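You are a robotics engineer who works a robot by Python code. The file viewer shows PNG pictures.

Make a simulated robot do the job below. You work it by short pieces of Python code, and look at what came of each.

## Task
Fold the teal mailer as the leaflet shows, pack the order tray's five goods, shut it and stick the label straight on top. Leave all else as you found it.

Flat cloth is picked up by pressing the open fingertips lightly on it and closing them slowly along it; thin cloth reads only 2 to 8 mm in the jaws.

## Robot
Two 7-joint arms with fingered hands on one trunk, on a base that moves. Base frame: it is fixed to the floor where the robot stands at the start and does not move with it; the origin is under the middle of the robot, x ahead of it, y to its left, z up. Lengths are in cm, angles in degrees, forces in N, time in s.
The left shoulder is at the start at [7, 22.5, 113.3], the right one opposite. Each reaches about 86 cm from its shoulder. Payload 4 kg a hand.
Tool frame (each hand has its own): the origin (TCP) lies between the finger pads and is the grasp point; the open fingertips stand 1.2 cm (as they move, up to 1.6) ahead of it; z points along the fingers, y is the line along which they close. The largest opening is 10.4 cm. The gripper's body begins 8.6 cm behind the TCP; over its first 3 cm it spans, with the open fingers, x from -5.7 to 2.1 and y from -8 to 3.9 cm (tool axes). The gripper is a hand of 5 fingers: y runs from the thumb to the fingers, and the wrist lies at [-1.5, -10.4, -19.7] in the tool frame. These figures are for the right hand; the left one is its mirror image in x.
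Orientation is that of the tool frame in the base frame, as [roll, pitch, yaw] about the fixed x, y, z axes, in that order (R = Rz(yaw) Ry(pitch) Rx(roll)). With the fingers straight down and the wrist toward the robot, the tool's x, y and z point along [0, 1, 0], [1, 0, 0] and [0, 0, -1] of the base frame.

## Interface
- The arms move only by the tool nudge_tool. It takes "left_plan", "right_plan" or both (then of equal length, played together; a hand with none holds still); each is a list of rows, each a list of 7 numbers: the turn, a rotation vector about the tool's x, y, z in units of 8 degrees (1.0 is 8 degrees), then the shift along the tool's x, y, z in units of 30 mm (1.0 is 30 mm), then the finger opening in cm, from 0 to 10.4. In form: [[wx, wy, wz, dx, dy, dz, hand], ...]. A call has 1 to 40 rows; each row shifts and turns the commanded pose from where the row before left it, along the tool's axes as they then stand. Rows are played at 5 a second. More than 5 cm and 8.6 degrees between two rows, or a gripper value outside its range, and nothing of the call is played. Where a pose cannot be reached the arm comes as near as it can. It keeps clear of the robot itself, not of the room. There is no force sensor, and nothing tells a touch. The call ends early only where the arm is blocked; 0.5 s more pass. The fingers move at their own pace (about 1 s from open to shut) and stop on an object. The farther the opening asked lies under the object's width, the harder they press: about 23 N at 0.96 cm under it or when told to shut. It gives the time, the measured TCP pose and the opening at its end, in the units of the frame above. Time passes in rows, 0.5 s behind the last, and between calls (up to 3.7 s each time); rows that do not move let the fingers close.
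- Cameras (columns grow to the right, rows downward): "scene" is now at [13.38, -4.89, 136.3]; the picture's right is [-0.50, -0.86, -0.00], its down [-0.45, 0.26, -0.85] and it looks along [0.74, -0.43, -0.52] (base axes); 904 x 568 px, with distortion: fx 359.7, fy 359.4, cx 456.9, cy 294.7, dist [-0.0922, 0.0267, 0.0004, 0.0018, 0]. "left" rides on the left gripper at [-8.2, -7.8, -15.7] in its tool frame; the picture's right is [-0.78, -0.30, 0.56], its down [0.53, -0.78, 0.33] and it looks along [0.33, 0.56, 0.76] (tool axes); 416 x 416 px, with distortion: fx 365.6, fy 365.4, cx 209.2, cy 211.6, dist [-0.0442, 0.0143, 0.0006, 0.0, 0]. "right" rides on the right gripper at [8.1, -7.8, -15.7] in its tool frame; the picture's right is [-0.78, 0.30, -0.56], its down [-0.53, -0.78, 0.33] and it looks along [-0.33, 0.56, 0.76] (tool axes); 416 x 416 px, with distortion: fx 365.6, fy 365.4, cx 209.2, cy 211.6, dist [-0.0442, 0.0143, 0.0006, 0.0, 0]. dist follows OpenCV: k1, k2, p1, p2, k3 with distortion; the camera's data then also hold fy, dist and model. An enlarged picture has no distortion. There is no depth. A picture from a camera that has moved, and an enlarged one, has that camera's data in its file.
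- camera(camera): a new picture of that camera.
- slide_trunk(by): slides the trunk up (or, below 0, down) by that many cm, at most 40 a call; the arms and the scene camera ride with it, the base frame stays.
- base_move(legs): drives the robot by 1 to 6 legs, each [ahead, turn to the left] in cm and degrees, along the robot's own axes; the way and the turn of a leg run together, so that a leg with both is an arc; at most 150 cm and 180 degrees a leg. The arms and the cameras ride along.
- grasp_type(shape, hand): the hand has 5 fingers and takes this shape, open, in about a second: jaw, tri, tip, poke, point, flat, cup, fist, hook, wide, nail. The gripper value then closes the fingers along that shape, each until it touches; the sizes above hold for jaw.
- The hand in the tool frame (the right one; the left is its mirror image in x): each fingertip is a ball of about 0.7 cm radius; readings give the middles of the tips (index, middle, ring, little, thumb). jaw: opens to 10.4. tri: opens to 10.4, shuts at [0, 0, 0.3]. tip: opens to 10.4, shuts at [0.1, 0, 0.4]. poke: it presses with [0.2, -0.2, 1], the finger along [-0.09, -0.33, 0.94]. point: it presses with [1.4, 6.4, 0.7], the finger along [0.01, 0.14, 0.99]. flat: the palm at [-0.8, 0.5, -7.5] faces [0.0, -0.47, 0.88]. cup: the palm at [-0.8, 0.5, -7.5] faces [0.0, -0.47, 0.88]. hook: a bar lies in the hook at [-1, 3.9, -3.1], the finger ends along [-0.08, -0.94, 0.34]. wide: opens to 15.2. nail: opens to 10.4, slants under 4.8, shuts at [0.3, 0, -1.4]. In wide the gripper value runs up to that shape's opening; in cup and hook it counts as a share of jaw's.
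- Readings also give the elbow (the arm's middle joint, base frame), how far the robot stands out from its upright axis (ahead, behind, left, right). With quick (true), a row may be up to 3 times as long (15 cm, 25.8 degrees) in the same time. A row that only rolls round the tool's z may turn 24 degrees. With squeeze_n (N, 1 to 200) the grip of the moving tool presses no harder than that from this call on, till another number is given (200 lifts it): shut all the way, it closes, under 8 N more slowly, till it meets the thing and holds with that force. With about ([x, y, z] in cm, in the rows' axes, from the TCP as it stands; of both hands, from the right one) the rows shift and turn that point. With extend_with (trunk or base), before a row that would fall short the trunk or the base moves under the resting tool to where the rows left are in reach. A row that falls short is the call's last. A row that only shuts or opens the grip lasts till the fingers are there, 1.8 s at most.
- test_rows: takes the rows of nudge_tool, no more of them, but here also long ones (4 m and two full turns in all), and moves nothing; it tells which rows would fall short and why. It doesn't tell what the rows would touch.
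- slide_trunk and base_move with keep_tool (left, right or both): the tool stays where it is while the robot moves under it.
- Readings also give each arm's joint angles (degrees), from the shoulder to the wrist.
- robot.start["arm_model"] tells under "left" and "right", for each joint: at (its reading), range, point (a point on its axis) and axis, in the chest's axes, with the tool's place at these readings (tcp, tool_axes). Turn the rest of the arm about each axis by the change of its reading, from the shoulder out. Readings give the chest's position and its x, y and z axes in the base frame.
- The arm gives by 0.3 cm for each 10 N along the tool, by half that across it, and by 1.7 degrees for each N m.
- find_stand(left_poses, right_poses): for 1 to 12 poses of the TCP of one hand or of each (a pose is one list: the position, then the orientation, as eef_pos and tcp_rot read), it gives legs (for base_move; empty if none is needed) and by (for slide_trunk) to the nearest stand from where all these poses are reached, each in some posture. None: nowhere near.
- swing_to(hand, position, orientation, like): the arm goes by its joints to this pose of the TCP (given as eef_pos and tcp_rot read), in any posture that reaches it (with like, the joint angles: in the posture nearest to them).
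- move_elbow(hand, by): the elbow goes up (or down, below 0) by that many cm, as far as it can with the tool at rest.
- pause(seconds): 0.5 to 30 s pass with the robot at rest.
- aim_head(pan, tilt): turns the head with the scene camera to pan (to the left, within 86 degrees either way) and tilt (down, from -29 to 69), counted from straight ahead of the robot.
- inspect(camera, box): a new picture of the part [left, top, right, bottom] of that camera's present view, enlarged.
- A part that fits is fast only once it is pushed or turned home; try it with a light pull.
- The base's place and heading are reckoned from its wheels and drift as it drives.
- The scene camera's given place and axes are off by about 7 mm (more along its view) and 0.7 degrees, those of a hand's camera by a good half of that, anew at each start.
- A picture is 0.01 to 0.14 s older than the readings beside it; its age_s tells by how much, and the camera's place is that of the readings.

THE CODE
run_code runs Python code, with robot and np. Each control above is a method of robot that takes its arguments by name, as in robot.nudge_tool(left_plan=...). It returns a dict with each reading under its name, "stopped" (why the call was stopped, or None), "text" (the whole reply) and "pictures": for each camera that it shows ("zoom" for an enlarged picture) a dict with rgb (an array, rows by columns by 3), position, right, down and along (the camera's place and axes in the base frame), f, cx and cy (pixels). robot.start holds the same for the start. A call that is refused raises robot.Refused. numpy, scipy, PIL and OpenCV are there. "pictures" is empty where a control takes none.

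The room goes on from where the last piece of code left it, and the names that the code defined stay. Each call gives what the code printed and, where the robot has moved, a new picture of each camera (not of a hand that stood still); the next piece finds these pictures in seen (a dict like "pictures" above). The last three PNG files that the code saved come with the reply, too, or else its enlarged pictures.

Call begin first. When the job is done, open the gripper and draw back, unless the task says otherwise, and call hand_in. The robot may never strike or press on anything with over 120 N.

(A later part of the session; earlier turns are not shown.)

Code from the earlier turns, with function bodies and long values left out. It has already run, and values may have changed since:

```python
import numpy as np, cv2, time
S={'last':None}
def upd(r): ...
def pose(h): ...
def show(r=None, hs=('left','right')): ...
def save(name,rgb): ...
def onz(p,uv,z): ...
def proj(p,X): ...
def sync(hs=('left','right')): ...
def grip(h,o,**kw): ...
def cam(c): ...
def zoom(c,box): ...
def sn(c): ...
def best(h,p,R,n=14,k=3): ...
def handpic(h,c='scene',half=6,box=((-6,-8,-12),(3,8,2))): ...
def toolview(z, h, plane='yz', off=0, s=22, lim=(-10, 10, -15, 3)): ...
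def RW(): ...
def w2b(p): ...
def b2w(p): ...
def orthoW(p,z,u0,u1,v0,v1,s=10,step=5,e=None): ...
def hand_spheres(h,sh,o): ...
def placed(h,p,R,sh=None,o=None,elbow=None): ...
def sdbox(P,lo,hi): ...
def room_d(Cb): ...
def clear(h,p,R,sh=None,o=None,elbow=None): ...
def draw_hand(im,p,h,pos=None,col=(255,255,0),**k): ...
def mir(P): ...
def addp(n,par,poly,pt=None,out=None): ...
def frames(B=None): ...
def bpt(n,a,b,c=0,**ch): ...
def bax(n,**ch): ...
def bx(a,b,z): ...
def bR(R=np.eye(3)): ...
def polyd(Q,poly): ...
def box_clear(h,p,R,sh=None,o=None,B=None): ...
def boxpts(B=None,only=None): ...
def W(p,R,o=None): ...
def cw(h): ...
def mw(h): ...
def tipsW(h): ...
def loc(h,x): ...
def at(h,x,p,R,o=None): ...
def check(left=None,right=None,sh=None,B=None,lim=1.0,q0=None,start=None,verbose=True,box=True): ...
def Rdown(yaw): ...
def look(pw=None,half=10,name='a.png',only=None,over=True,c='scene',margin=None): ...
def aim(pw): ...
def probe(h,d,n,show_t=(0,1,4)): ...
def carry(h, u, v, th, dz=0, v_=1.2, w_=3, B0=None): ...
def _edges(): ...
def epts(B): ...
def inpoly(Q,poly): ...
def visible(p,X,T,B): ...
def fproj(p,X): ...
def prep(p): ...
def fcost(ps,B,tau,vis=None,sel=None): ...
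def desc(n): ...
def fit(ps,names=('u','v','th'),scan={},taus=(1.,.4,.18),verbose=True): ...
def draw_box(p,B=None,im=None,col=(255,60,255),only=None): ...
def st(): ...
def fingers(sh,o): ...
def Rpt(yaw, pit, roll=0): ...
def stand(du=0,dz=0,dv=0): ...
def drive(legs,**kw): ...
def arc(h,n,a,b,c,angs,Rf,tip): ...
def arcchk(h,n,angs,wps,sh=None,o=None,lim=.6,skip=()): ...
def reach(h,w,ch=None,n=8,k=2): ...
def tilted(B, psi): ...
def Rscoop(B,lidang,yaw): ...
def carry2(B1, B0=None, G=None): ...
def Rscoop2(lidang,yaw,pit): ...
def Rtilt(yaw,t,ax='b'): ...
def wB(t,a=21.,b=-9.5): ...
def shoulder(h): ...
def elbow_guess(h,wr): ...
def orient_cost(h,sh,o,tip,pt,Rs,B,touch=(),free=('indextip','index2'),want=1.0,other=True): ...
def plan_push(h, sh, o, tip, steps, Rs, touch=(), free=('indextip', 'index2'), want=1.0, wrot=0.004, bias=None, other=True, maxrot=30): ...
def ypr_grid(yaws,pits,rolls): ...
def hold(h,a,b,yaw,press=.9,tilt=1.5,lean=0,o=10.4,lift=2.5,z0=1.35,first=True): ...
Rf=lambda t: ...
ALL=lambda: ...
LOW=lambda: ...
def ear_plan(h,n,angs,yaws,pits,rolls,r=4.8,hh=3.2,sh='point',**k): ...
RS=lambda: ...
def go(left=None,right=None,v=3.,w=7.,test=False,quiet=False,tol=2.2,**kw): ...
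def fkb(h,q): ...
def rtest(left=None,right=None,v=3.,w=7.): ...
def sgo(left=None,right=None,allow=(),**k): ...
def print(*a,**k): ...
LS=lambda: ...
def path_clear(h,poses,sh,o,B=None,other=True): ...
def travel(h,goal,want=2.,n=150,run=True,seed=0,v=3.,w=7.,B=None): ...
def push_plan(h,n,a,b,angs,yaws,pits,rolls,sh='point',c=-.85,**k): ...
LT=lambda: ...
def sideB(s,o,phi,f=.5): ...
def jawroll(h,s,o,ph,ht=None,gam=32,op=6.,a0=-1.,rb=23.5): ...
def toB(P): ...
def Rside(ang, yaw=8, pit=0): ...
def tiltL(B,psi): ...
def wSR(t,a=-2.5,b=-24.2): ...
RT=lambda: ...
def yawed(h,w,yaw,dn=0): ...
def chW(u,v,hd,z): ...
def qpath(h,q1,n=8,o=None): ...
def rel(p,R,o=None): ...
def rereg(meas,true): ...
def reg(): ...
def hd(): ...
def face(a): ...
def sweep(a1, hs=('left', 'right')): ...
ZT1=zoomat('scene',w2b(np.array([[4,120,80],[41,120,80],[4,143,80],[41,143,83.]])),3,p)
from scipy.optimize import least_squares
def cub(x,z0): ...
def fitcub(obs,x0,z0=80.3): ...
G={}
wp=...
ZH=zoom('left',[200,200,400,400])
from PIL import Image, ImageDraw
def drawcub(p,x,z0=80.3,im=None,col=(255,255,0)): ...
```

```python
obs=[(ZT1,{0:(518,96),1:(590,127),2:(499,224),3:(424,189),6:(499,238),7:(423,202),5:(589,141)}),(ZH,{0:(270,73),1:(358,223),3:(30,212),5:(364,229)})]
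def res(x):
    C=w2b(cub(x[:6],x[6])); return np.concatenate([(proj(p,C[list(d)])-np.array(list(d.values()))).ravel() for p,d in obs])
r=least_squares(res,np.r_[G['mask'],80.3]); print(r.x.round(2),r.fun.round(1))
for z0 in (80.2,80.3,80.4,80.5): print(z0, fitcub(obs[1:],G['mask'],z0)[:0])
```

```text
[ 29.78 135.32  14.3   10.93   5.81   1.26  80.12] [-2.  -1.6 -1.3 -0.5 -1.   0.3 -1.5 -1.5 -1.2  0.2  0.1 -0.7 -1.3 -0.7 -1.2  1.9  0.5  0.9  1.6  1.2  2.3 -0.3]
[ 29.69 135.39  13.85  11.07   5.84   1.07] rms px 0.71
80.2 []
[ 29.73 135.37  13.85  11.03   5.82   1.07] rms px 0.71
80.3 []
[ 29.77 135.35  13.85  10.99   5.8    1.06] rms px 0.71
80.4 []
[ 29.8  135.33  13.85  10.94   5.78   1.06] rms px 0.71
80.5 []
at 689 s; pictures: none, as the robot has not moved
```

```python
def mn(d,k=3): return sorted([(round(v[0],1),n,v[1]) for n,v in d.items() if n!='base'])[:k]
for a,b,o in ((0,-3.9,7.2),(-.5,-3.9,7.2),(0,3.3,6.8),(0,2.9,6.8)):
    for yaw in (-90,):
        w=W(bx(a,b,1.5),bR(Rdown(yaw))); print(a,b,mn(box_clear('left',w[0],w[1],'jaw',o)),mn(clear('left',w[0],w[1],'jaw',o),2))
R=Rdown(104.0); c=np.array([29.75,135.35,0])
def pk(z,o=None): return at('left',(0.8,0,0),c+[0,0,z],R,o)
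sgo(left=pk(84,7.4)); sgo(left=pk(82.2),v=1.5); print(mw('left')[0],tipsW('left'))
for z in (81.9,81.7,81.55,81.4):
    go(left=pk(z),quiet=True); print(z,mw('left')[0].round(2),tipsW('left')[[0,1,4],2])
    if mw('left')[0][2]-z>.15: break
```

```text
0 -3.9 [(0.2, 'eBR', 'middle1'), (0.4, 'iR', 'middle1'), (1.0, 'sR', 'middle0')] [(0.4, 'table', 'middletip'), (13.8, 'leaflet', 'wrist')]
-0.5 -3.9 [(0.3, 'eBR', 'middle1'), (0.4, 'iR', 'middle1'), (1.0, 'eFR', 'middle1')] [(0.4, 'table', 'middletip'), (13.8, 'leaflet', 'wrist')]
0 3.3 [(1.7, 'lid', 'little0'), (1.8, 'eBL', 'thumb2'), (1.9, 'B', 'little0')] [(0.4, 'table', 'middletip'), (6.6, 'leaflet', 'wrist')]
0 2.9 [(1.7, 'lid', 'little0'), (1.9, 'B', 'little0'), (2.2, 'eBL', 'thumb2')] [(0.4, 'table', 'middletip'), (7.0, 'leaflet', 'wrist')]
 chk left n 5 ikerr 0.0 margin 12 {}
  left at [89.52 49.94 83.65] err [ 0.45  0.25 -0.35] rot [ 0.03 -0.31 -0.  ] op 7.52
 chk left n 1 ikerr 0.0 margin 24 {'table': (1.1, 'middletip', 0)}
  left at [89.53 49.85 81.85] err [ 0.46  0.16 -0.35] rot [ 0.03 -0.31 -0.  ] op 7.52
[ 29.46 135.24  81.85] [[ 28.99 139.69  81.45]
 [ 27.27 139.47  81.45]
 [ 25.77 138.95  81.81]
 [ 24.1  138.74  83.22]
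 [ 30.6  130.94  81.55]]
81.9 [ 29.35 135.21  81.74] [81.34 81.34 81.44]
81.7 [ 29.44 135.38  81.59] [81.2  81.19 81.28]
81.55 [ 29.41 135.38  81.58] [81.2  81.22 81.25]
81.4 [ 29.41 135.41  81.58] [81.21 81.23 81.25]
at 692 s; pictures: scene, left
```

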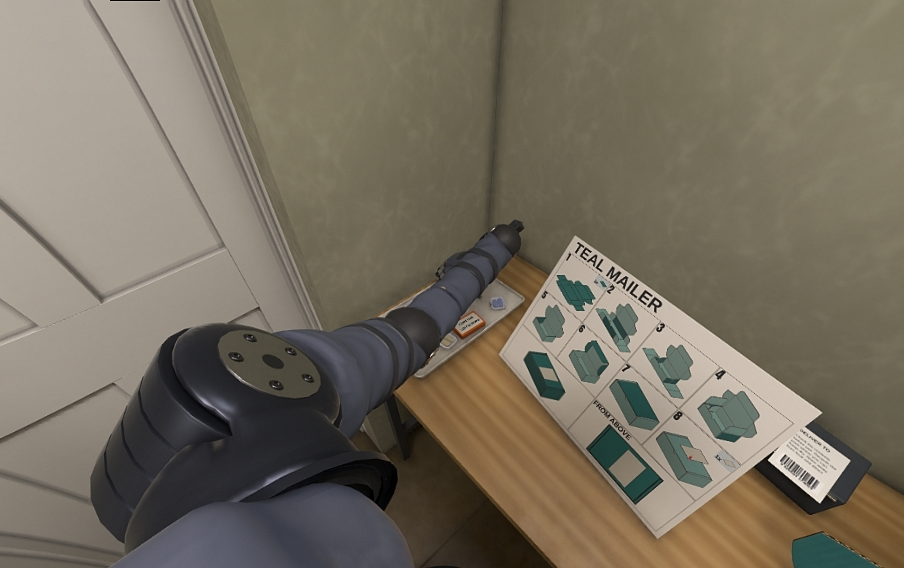

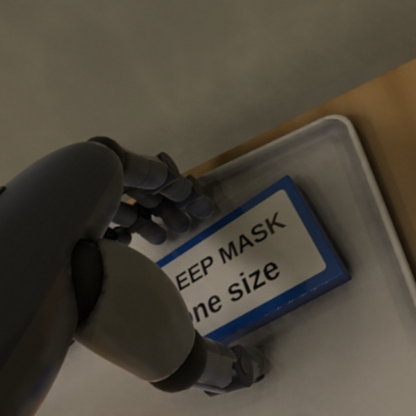

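```python
go(left=pk(81.8),quiet=True); print(mw('left')[0])
grip('left',0,squeeze_n=10); print(S['last']['left_opening'],S['last']['left_fingertips'],mw('left')[0])
go(left=pk(84.5),v=.8); print(S['last']['left_opening'])
go(left=pk(90),v=2); print(S['last']['left_opening'],S['last']['left_fingertips'])
```

```text
[ 29.39 135.28  81.55]
left open 5.52 tips [[-0.58, 3.36, 0.38], [1.13, 3.24, 0.44], [2.74, 3.12, -0.01], [4.27, 2.93, -1.19], [0.04, -3.79, 0.33]]
5.52 [[-0.58, 3.36, 0.38], [1.13, 3.24, 0.44], [2.74, 3.12, -0.01], [4.27, 2.93, -1.19], [0.04, -3.79, 0.33]] [ 29.39 135.24  81.54]
  left at [89.42 49.88 84.17] err [ 0.35  0.19 -0.33] rot [ 0.11 -0.5  -0.  ] op 5.13
5.13
  left at [89.42 49.94 89.72] err [ 0.35  0.25 -0.28] rot [ 0.03 -0.31  0.1 ] op 5.09
5.09 [[-0.59, 3.17, 0.36], [1.13, 3.22, 0.43], [2.73, 3.1, -0.01], [4.22, 2.8, -1.24], [-0.01, -3.65, 0.29]]
at 697 s; pictures: scene, left
```

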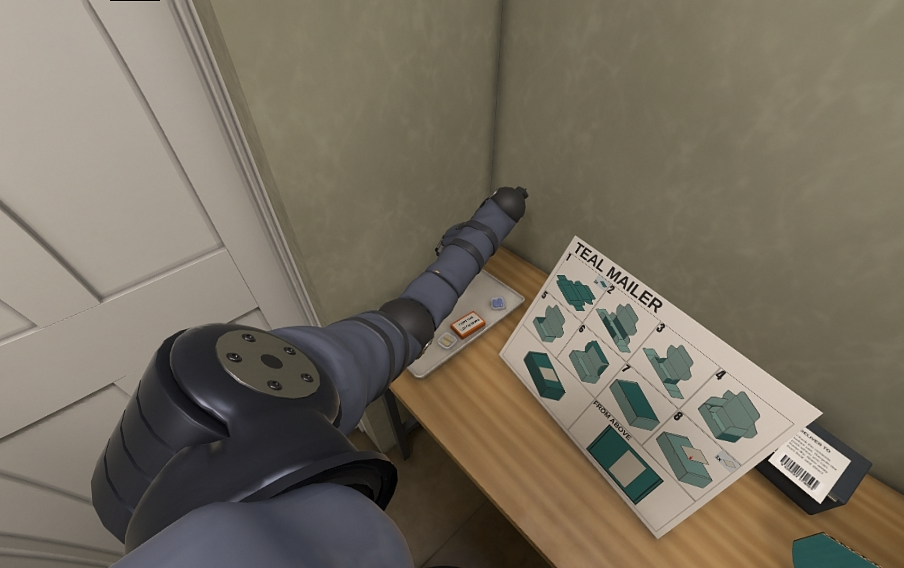

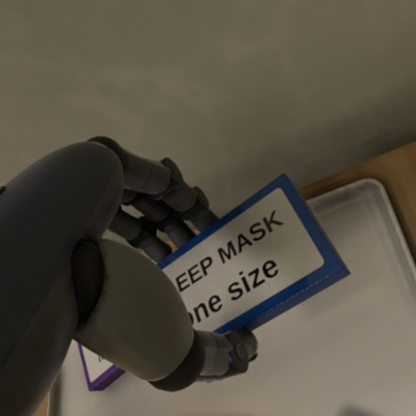

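```python
sgo(right=rel([52,-33,120],Rpt(10,40)),quiet=True)
wp=[W([26,132,103],Rdown(75)),W([27,124,114],Rpt(35,72)),W([28,100,118],Rpt(0,62)),rel([54,10,118],Rpt(-25,60))]
sgo(left=wp); print(S['last']['left_opening'])
sw=sweep(-42); print({k:v for k,v in sw.items() if v<15})
assert min(sw.values())>4
face(-42); aim(bx(0,0,5)); z=reg(); show()
```

```text
chk right n 5 ikerr 0.0 margin 8 {}
 chk left n 33 ikerr 0.0 margin 2 {}
  left at [ 94.84   4.66 117.65] err [ 0.02  0.02 -0.35] rot [-0.01 -0.41 -0.2 ] op 5.05
5.05
{('left', 'leaflet'): 4.3, ('left', 'box'): 9.8, ('right', 'box'): 10.5}
robot [-26.7   79.63 124.75] heading -42.5042525327195 None 
fit {'u': 12.28, 'v': 48.46, 'th': -5.2} score 162
 rereg da 0.26 shift at mark [0.13 0.14]
t 707.2 stopped: None base [43.49, -14.67, -32.9] chest [43.4, -14.37, 124.75]
  left [94.05, -35.39, 117.69] [149.7, -0.1, 31.9] open 4.97 jaw q [43.3, 23.4, -21.1, 129.4, 32.0, -87.4, 21.8] elb [86.79, -1.14, 104.25]
  right [69.31, -70.23, 119.91] [129.9, -0.1, 67.1] open 4.04 jaw q [59.6, 97.8, -62.5, 134.5, -1.7, -27.8, 94.6] elb [17.41, -63.85, 127.24]
at 707 s; pictures: scene, right, left, a.png
```

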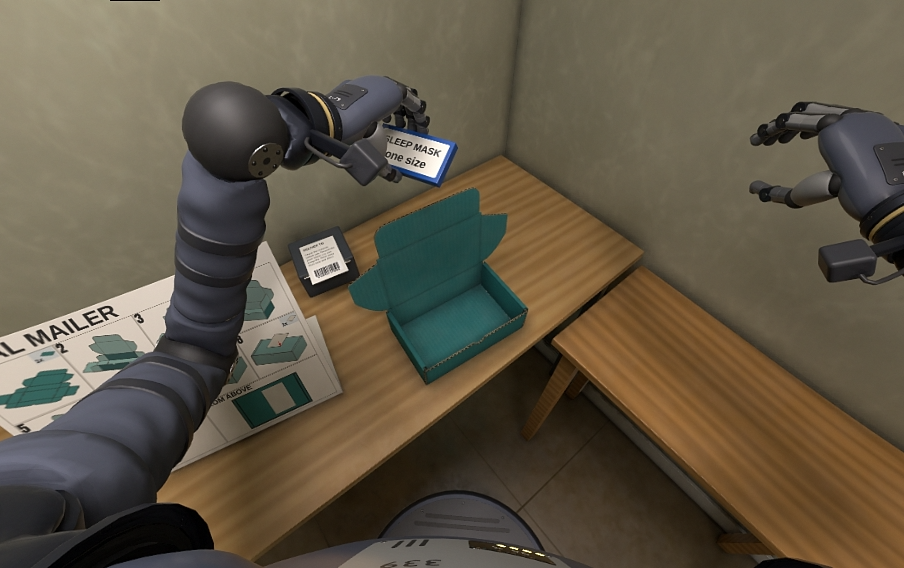

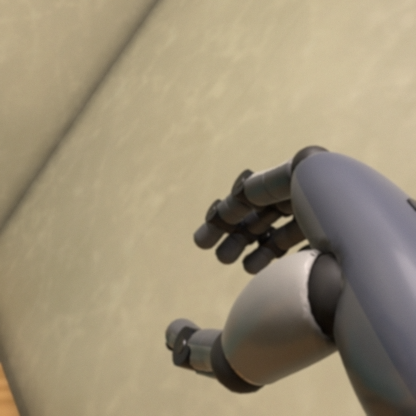

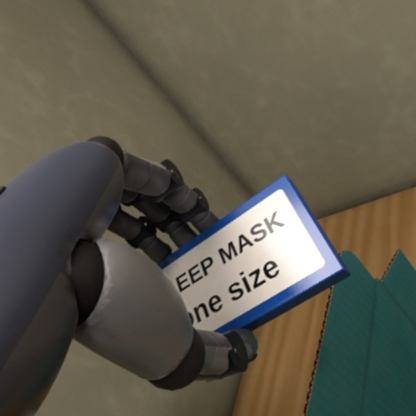

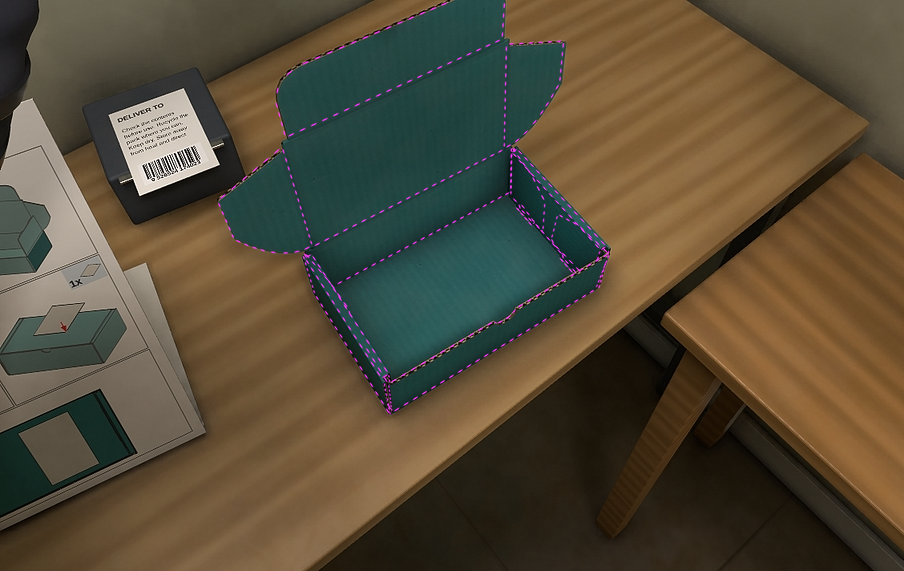

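```python
RP=bR(Rdown(-90))
wp=[W(bx(-3,0,33),bR(Rpt(-80,68))),W(bx(-3,-3,22),RP),W(bx(0.6,-3.7,10.5),RP)]
sgo(left=wp); print(toB(mw('left')[0])); show(hs=('left',))
look(pw=LOW(),name='a.png',over=False);
```

```text
chk left n 19 ikerr 0.0 margin 13 {}
  left at [ 87.89 -42.21  90.56] err [-0.06  0.01  0.06] rot [ 0.02 -0.3   0.1 ] op 4.97
[ 0.54 -3.68 10.56]
t 710.8 stopped: None base [43.49, -14.67, -32.9] chest [43.4, -14.38, 124.75]
  left [87.89, -42.21, 90.56] [180.0, -0.3, 4.5] open 4.97 jaw q [36.9, 18.0, -44.3, 98.9, 41.9, -74.8, -3.4] elb [83.33, -2.87, 100.25]
at 711 s; pictures: scene, left, a.png
```

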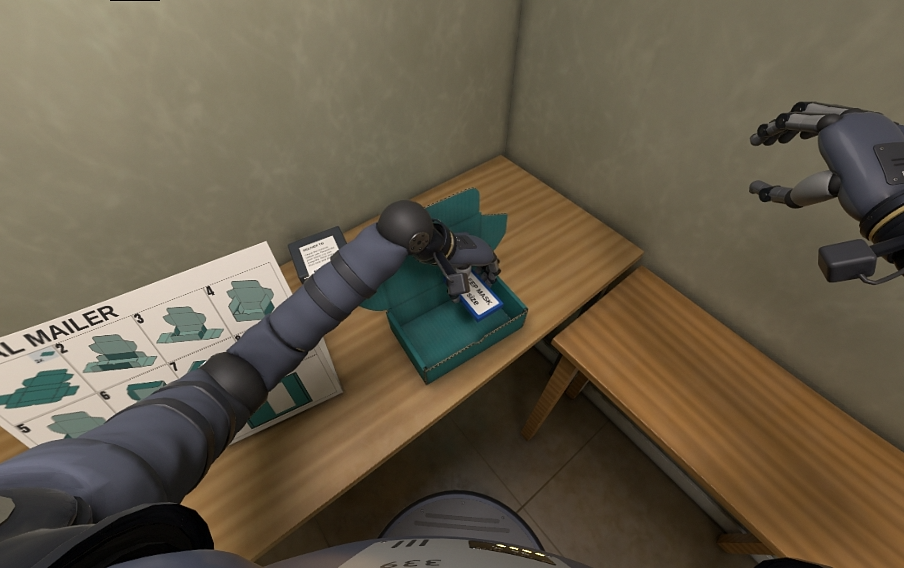

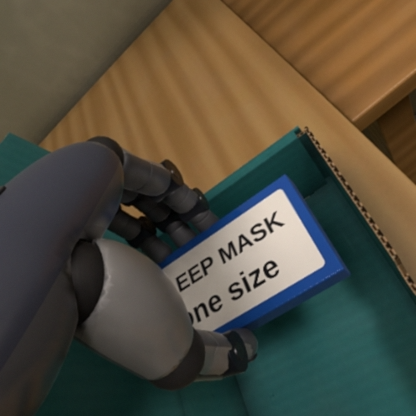

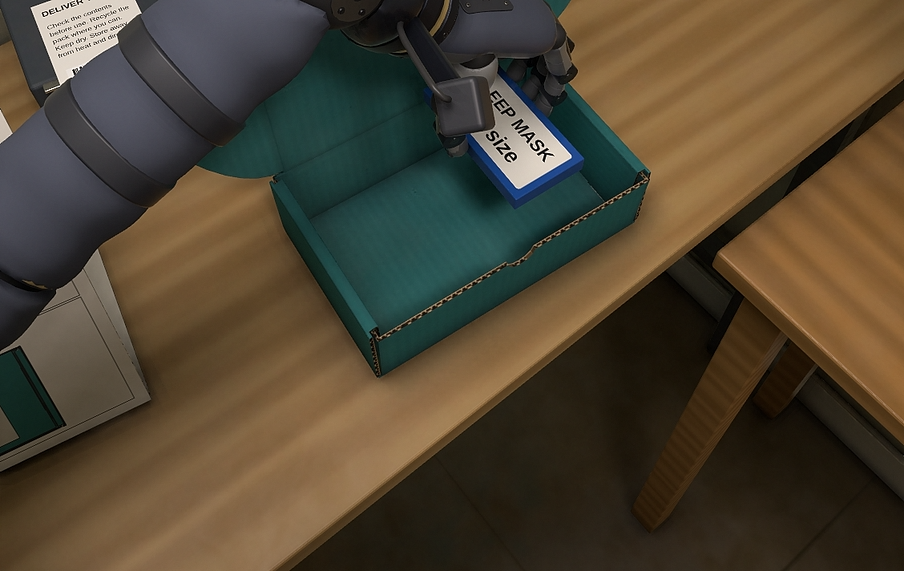

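```python
sgo(left=[W(bx(0.8,-3.7,5),RP),W(bx(0.8,-3.7,2.2),RP)],v=2); go(left=W(bx(0.8,-3.7,1.55),RP),v=.5); print(toB(mw('left')[0]))
grip('left',6.6)
go(left=W(bx(0.8,-3.7,3.5),RP),v=1); sgo(left=[W(bx(0.3,-3.5,11),RP),W(bx(-3,-3,22),RP),W(bx(-3,0,33),bR(Rpt(-80,68))),rel([54,10,118],Rpt(-25,60))])
z=look(pw=ALL(),name='a.png',over=False); fit([z]);
```

```text
chk left n 5 ikerr 0.0 margin 40 {'table': (1.1, 'indextip', 4), 'base': (0.9, 'indextip', 4)}
  left at [ 88.14 -42.3   82.3 ] err [-0.01 -0.09  0.1 ] rot [ 0.12 -0.19  0.  ] op 5.03
  left at [ 88.14 -42.17  81.63] err [-0.01  0.04  0.08] rot [ 0.12 -0.29  0.1 ] op 5.03
[ 0.79 -3.66  1.63]
left open 6.7 tips [[-0.65, 3.94, 0.38], [1.06, 4.01, 0.46], [2.75, 4.12, -0.03], [4.19, 4.07, -1.28], [0.02, -4.1, 0.34]]
  left at [ 88.14 -42.14  83.44] err [-0.01  0.07 -0.06] rot [ 0.12 -0.29  0.1 ] op 6.7
 chk left n 22 ikerr 0.0 margin 13 {}
  left at [ 94.22 -35.2  118.16] err [0.06 0.11 0.16] rot [-0.2  -0.24  0.3 ] op 6.7
fit {'u': 12.15, 'v': 48.31, 'th': -5.5} score 161
at 719 s; pictures: scene, left, a.png
```

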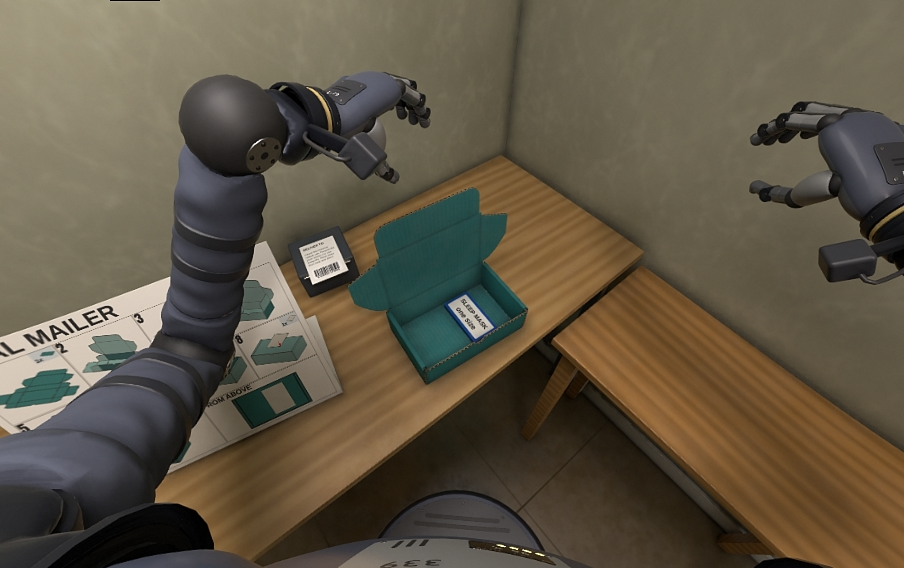

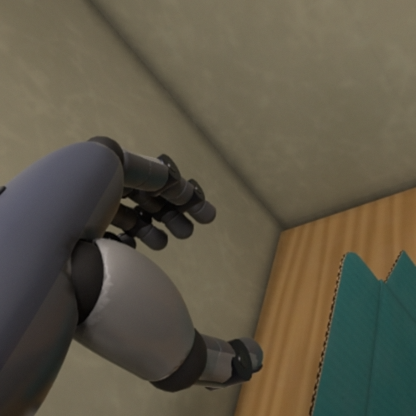

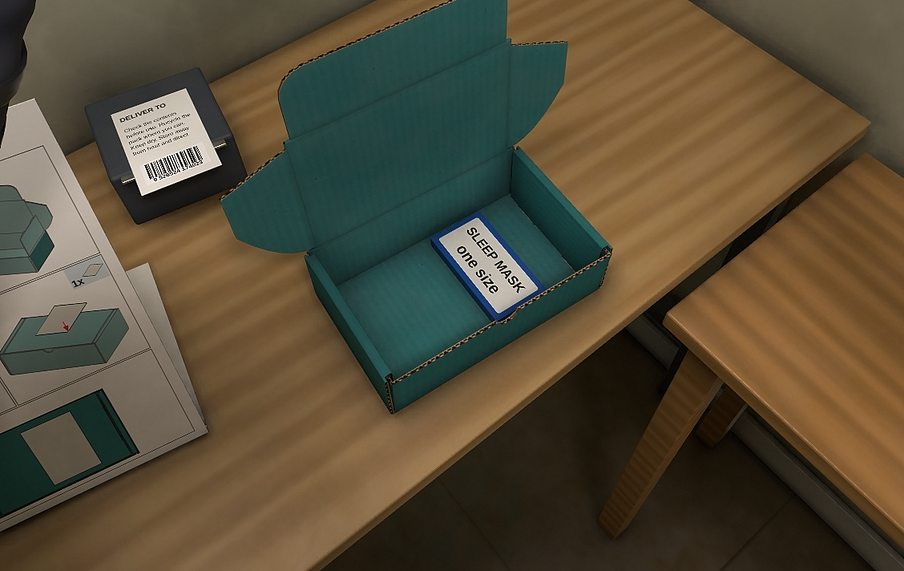

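```python
def turn(a):
    sw=sweep(a); print({k:v for k,v in sw.items() if v<8}); assert min(sw.values())>3; face(a)
CARRY=lambda o=None: rel([54,10,118],Rpt(-25,60),o)
turn(0)
x=G['foam']
wp=[W([28,100,118],Rpt(0,62)),W([26,124,113],Rpt(35,72)),W([19,132,100],Rdown(75),7.0),W([x[0],x[1],90],Rdown(90+x[2]),7.0)]
sgo(left=wp); show(hs=('left',))
ZH=zoom('left',[150,150,400,400]); save('a.png',np.array(drawcub(ZH,G['foam']).resize((832,832),Image.BICUBIC))); print(proj(ZH,w2b(cub(G['foam'],80.3))).round()*2)
```

```text
{('left', 'leaflet'): 4.0}
robot [-26.84  79.63 124.77] heading 1.0401946595779439 None 
 chk left n 33 ikerr 0.0 margin 2 {}
  left at [74.12 47.88 90.19] err [-0.03 -0.01  0.19] rot [-0.05  0.08 -0.29] op 7.06
t 727.1 stopped: None base [43.04, -14.35, 10.9] chest [43.36, -14.34, 124.84]
  left [74.12, 47.88, 90.19] [-180.0, -0.1, -147.5] open 7.06 jaw q [15.8, 55.5, -13.5, 94.5, 23.4, -115.0, 113.2] elb [47.3, 36.87, 107.49]
[[562. 272.]
 [702. 508.]
 [274. 722.]
 [196. 490.]
 [584. 292.]
 [720. 520.]
 [308. 722.]
 [230. 500.]]
at 727 s; pictures: scene, right, left, a.png
```

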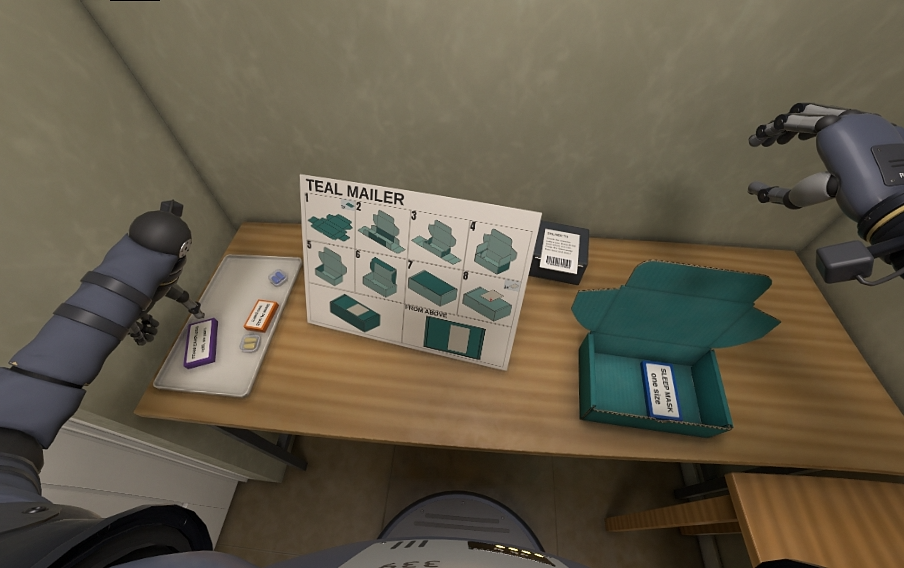

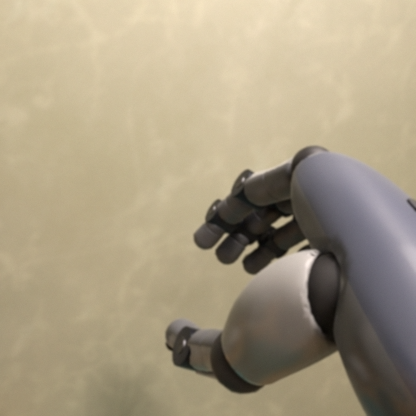

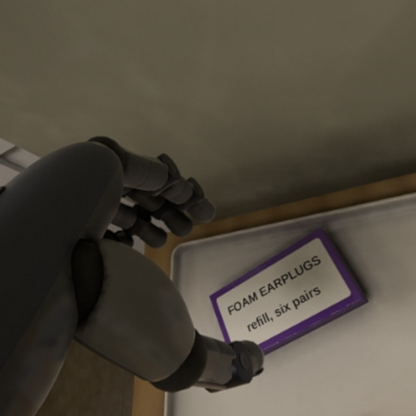

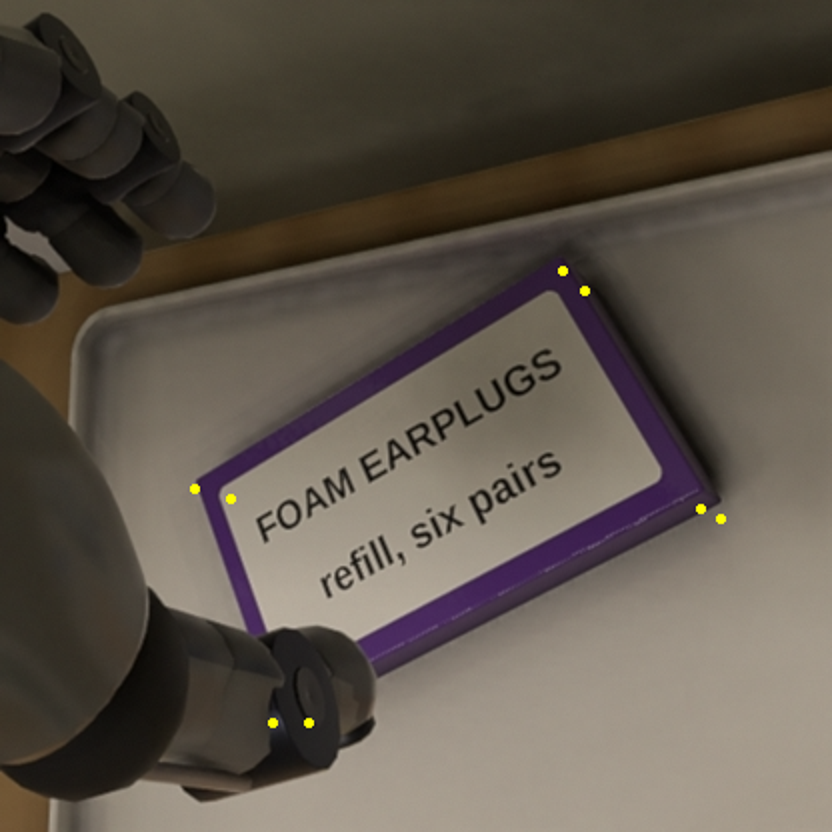

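```python
def fitpose(obs,x0,z0=80.28):
    def res(y):
        C=w2b(cub(np.r_[y,x0[3:]],z0)); return np.concatenate([(proj(p,C[list(d)])-np.array(list(d.values()))/k).ravel() for p,d,k in obs])
    r=least_squares(res,x0[:3]); print(r.x.round(2),'rms px',np.sqrt((r.fun**2).mean()).round(2)); return np.r_[r.x,x0[3:]]
x=fitpose([(ZH,{0:(563,257),1:(702,489),3:(194,481),5:(721,501)},2)],G['foam'])
def settle(h,w,n=2):
    # move and correct the small steady error
    p=w[0].copy(); go(**{h:w},quiet=True,v=1.2)
    for i in range(n):
        e=w[0]-pose(h)[0]
        if np.linalg.norm(e)<.1: break
        p=p+e; go(**{h:(p,w[1],None)},quiet=True)
    return p-w[0]
def pick(c,R,o,zg=81.68,sq=10):
    P=lambda z,o=None: W([c[0],c[1],z],R,o)
    sgo(left=P(84.5,o),quiet=True); e=settle('left',P(83.2)); print('corr',e)
    w=P(zg); go(left=(w[0]+e,w[1],None),v=.6,quiet=True); print('at',mw('left')[0],tipsW('left')[[0,1,4],2])
    return P,e
c=np.array(x[:2]); R=Rdown(90+x[2]); c=c-0.5*R[:2,0]
P,e=pick(c,R,6.6); save('a.png',cam('left')['rgb'])
```

```text
[ 14.27 136.01  23.54] rms px 0.73
 chk left n 3 ikerr 0.0 margin 2 {}
corr [-0.22  0.02 -0.06]
at [ 14.61 136.27  81.61] [81.16 81.23 81.34]
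at 731 s; pictures: scene, left, a.png
```

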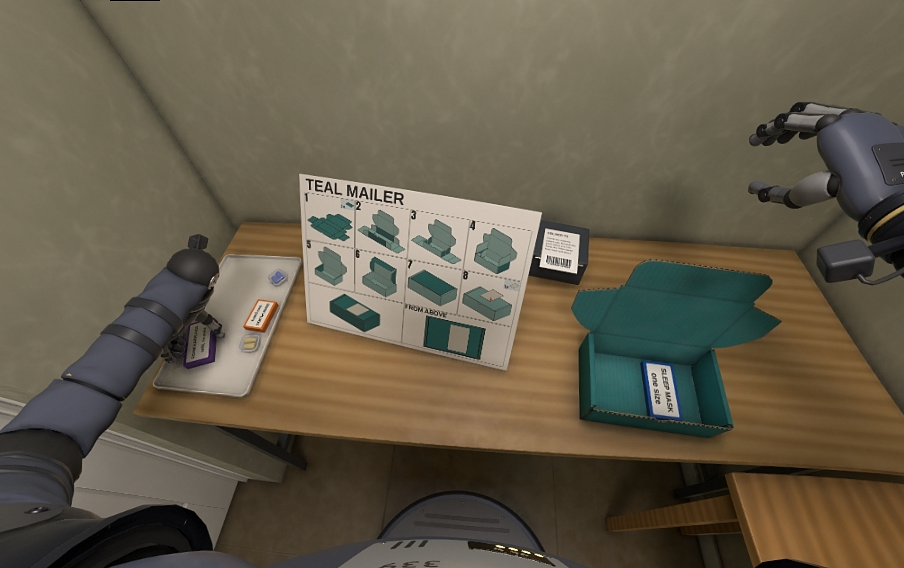

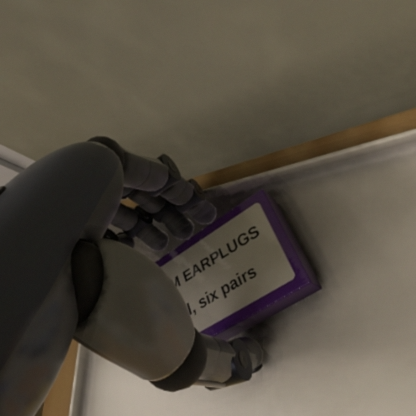

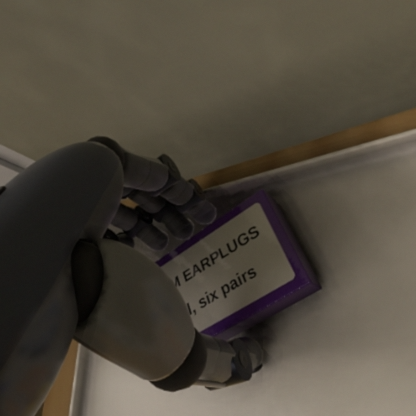

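```python
def lift(P,z=88,sq=10):
    grip('left',0,squeeze_n=sq); o0=S['last']['left_opening']
    go(left=P(84.5),v=.8,quiet=True); go(left=P(z),v=2,quiet=True); print('opening',o0,S['last']['left_opening'],S['last']['left_fingertips'])
lift(P)
save('b.png',cam('left')['rgb'])
assert S['last']['left_opening']>4.3
sgo(left=[W([20,131,99],Rpt(70,80)),W([27,124,114],Rpt(35,70)),W([28,100,118],Rpt(0,62)),CARRY()]); print(S['last']['left_opening'])
turn(-42); aim(bx(0,0,5)); z=reg(); show(hs=('left',))
```

```text
left open 5.1 tips [[-0.59, 3.09, 0.41], [1.12, 3.21, 0.42], [2.83, 3.12, 0.02], [4.24, 2.31, -1.25], [-0.05, -3.73, 0.31]]
opening 5.1 4.77 [[-0.64, 2.97, 0.39], [1.03, 3.0, 0.45], [2.78, 2.98, -0.01], [4.12, 2.67, -1.25], [-0.14, -3.47, 0.27]]
 chk left n 34 ikerr 0.0 margin 3 {}
  left at [ 94.44   5.58 117.97] err [-0.03 -0.08 -0.03] rot [-0.27  0.17 -0.3 ] op 4.77
4.77
{('left', 'leaflet'): 4.0}
robot [-26.84  79.67 124.63] heading -42.759805340422055 None 
fit {'u': 12.17, 'v': 48.34, 'th': -5.49} score 162
 rereg da -0.03 shift at mark [0.03 0.02]
t 743.6 stopped: None base [43.46, -14.23, -32.9] chest [43.31, -14.36, 124.63]
  left [93.98, -35.62, 117.91] [150.1, 0.2, 31.8] open 4.72 jaw q [54.9, 39.2, -37.0, 128.9, 38.5, -77.0, 38.3] elb [91.22, 5.24, 110.72]
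at 744 s; pictures: scene, right, left, b.png, a.png
```

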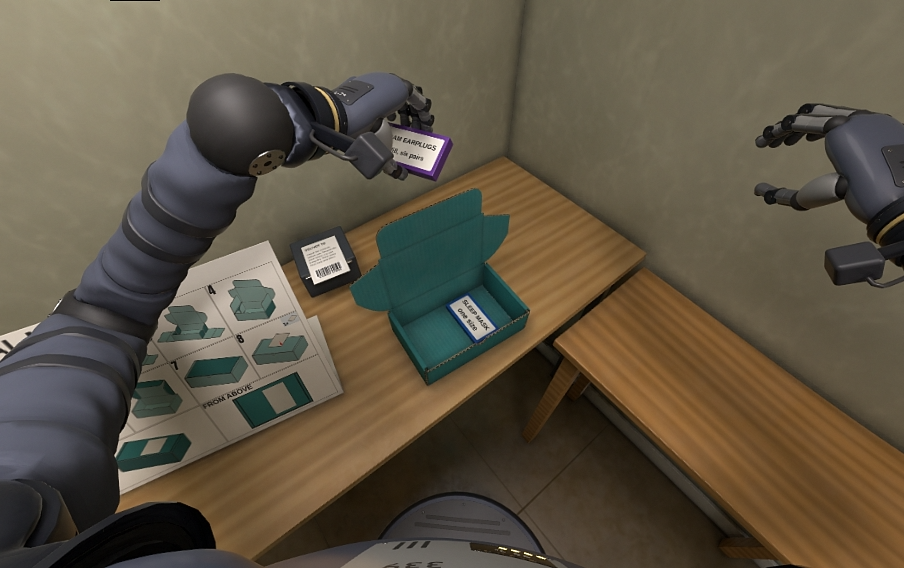

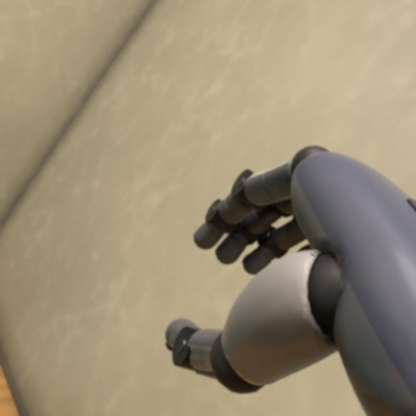

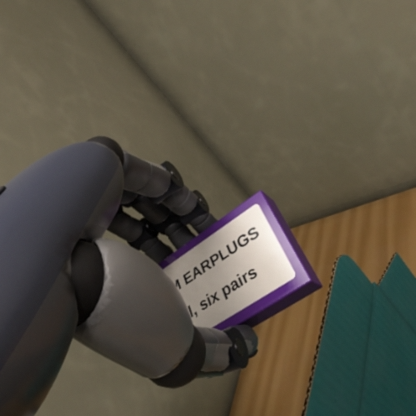

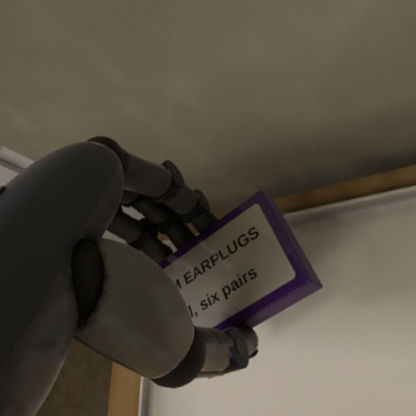

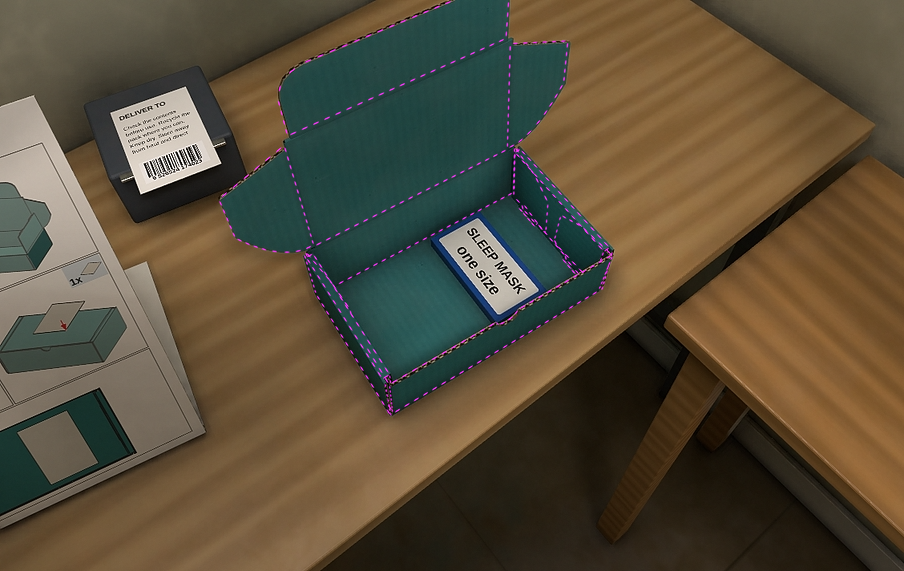

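```python
for uv in ((432,238),(497,319),(480,212),(544,290)): print(toB(b2w(onz(z,uv,81.4))).round(2))
RP=bR(Rdown(-90))
def place(a,b,zt,o,R=None,via=None):
    R=RP if R is None else R
    sgo(left=[W(bx(-3,2,33),bR(Rpt(-80,68))) if via is None else via,W(bx(-3,b,22),R),W(bx(a,b,10.5),R),W(bx(a,b,zt+1.5),R)],v=2.5,quiet=True)
    e=settle('left',W(bx(a,b,zt+1.0),R)); w=W(bx(a,b,zt),R); go(left=(w[0]+e,w[1],None),v=.5,quiet=True); print('at',toB(mw('left')[0]),S['last']['left_opening'])
    grip('left',o); go(left=W(bx(a,b,zt+2),R),v=1,quiet=True)
    sgo(left=[W(bx(a-.3,b,11),R),W(bx(-3,b,22),R),W(bx(-3,2,33),bR(Rpt(-80,68))) if via is None else via,CARRY()],quiet=True)
    z=look(pw=ALL(),name='a.png',over=False); fit([z]); return z
z=place(0.4,4.1,1.58,6.2)
```

```text
[[ 5.77 -0.68  1.4 ]]
[[-4.85 -0.99  1.4 ]]
[[ 5.85 -6.27  1.4 ]]
[[-4.7  -6.31  1.4 ]]
 chk left n 22 ikerr 0.0 margin 10 {}
at [0.49 4.02 1.6 ] 4.66
left open 6.37 tips [[-0.55, 3.86, 0.37], [1.09, 3.81, 0.33], [2.85, 3.77, 0.09], [4.23, 3.79, -1.22], [-0.04, -3.87, 0.3]]
 chk left n 22 ikerr 0.0 margin 10 {}
fit {'u': 12.19, 'v': 48.33, 'th': -5.51} score 165
at 756 s; pictures: scene, left, a.png
```

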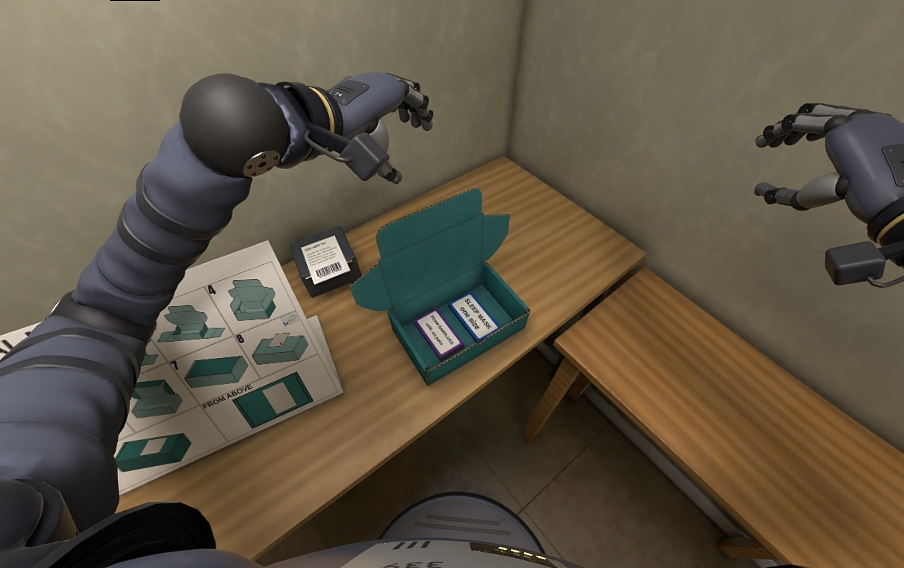

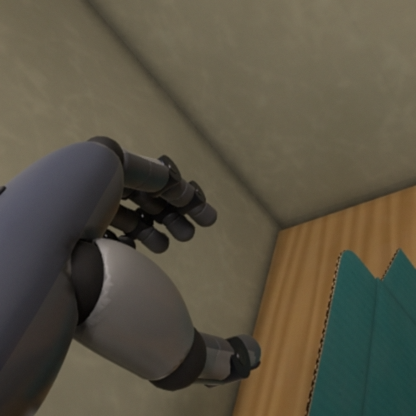

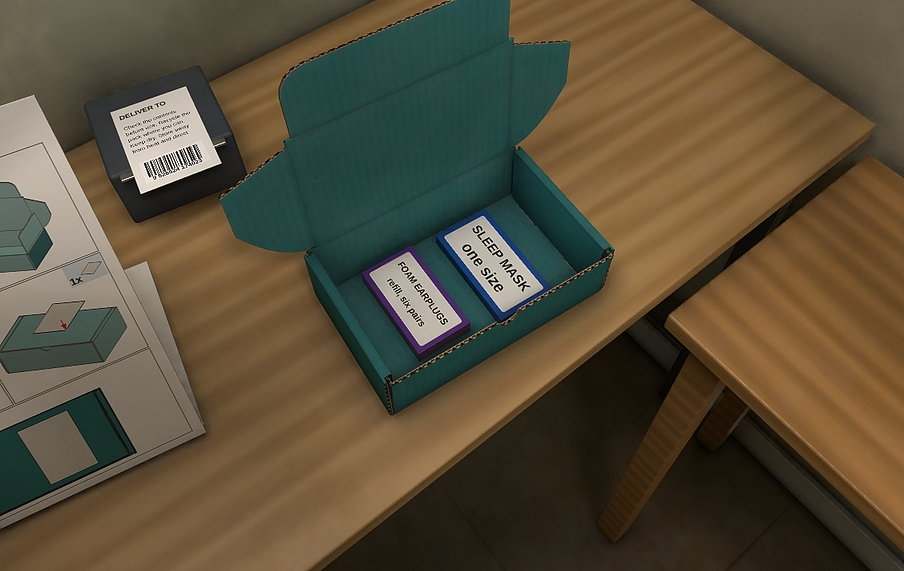

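```python
turn(0)
wp=[W([28,100,118],Rpt(0,62)),W([26,124,113],Rpt(35,72)),W([17,130,100],Rpt(70,82),5.0),W([14,127.5,90],Rdown(97),5.0)]
sgo(left=wp); show(hs=('left',))
ZH=zoom('left',[190,190,416,416]); save('a.png',np.array(Image.fromarray(ZH['rgb']).resize((832,832),Image.BICUBIC)))
save('b.png',orthoW(ZH,81.1,8,28,117,133,s=40,step=1))
```

```text
{('left', 'leaflet'): 4.0}
robot [-26.87  79.59 124.59] heading 0.274311156306867 None 
 chk left n 34 ikerr 0.0 margin 2 {}
  left at [75.57 40.05 89.8 ] err [ 0.17  0.27 -0.2 ] rot [ 0.25 -0.13  0.07] op 4.93
t 763.5 stopped: None base [42.98, -14.48, 10.0] chest [43.29, -14.27, 125.24]
  left [75.57, 40.05, 89.8] [179.8, 0.2, -163.1] open 4.93 jaw q [10.9, 56.2, -17.9, 109.4, 23.1, -114.6, 113.5] elb [46.88, 36.75, 107.28]
at 763 s; pictures: scene, right, left, a.png, b.png
```

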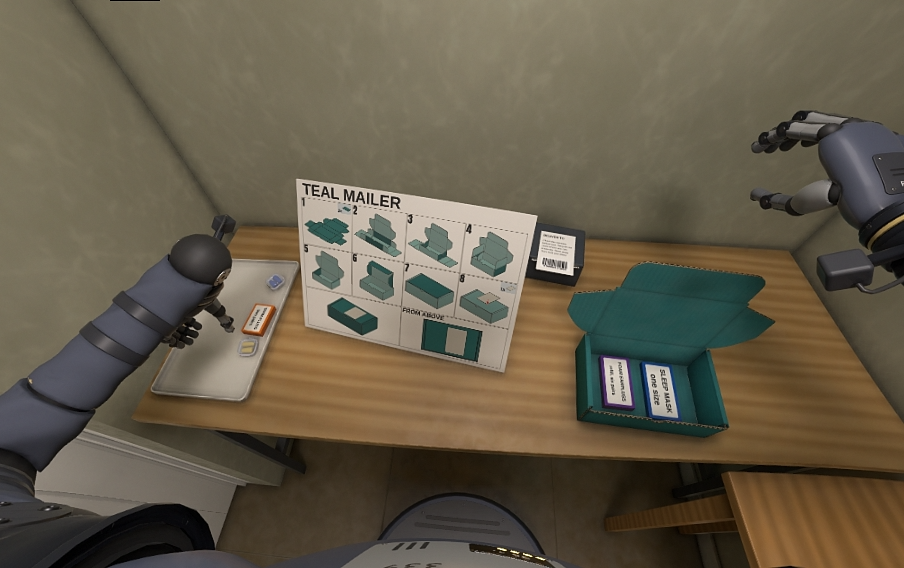

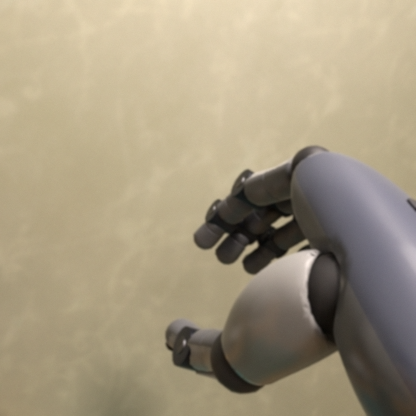

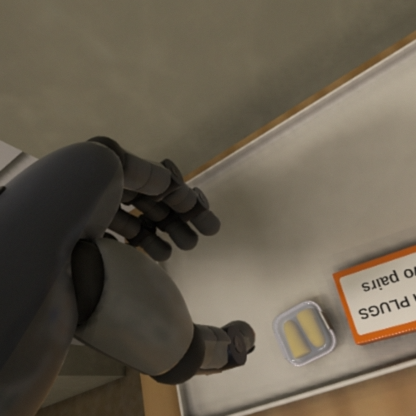

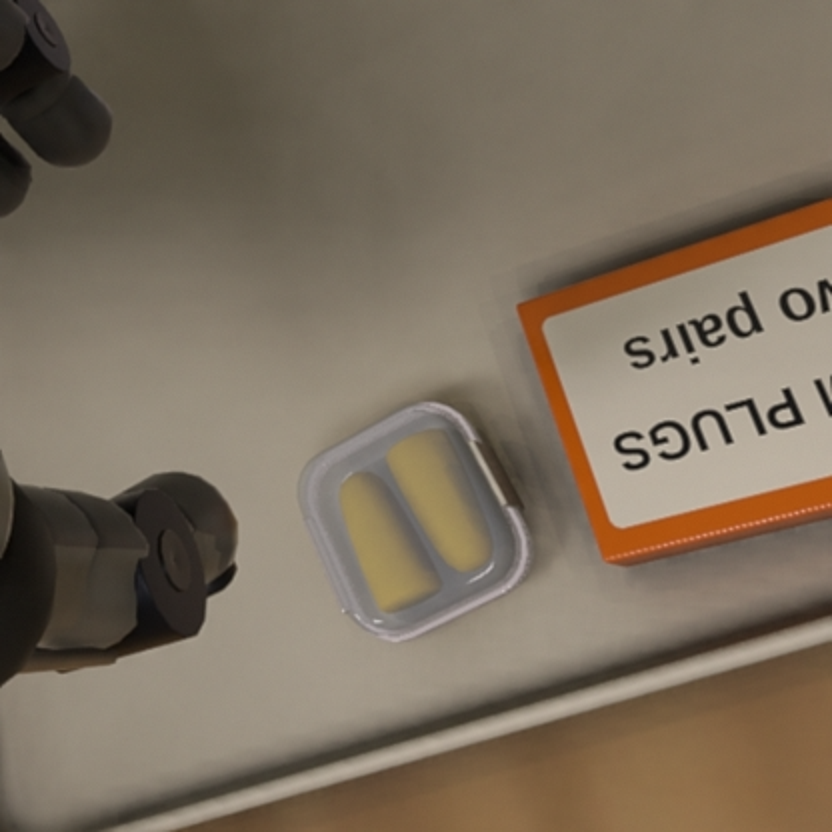

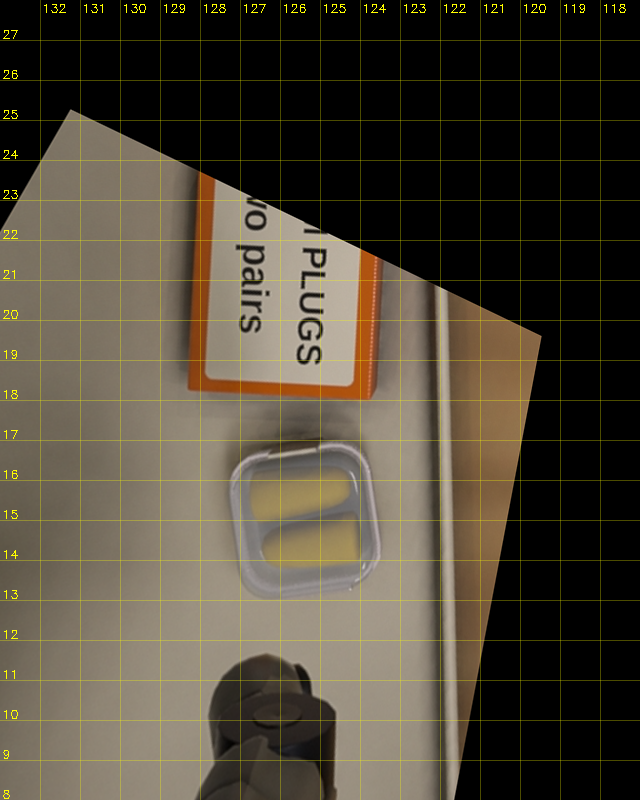

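```python
R=Rdown(97); grip('left',4.6)
th=np.array(S['last']['left_fingertips'][4]); cc=np.array([15.05,125.38])
tgt=cc-2.56*R[:2,1]-0.2*R[:2,0]   # thumb centre
c=tgt-(R@th)[:2]; print(tgt,c)
P,e=pick(c,R,4.6); print(tipsW('left'))
```

```text
left open 4.56 tips [[-0.61, 2.93, 0.29], [1.14, 3.03, 0.38], [2.82, 3.14, 0.02], [4.23, 3.24, -1.17], [-0.03, -3.08, 0.33]]
[ 15.56 122.86] [ 15.16 125.92]
 chk left n 3 ikerr 0.0 margin 2 {}
corr [-0.13 -0.28  0.06]
at [ 15.12 125.85  81.76] [81.48 81.39 81.42]
[[ 15.38 128.83  81.48]
 [ 13.63 128.72  81.39]
 [ 11.95 128.63  81.75]
 [ 10.54 128.56  82.93]
 [ 15.51 122.79  81.42]]
at 768 s; pictures: scene, left
```

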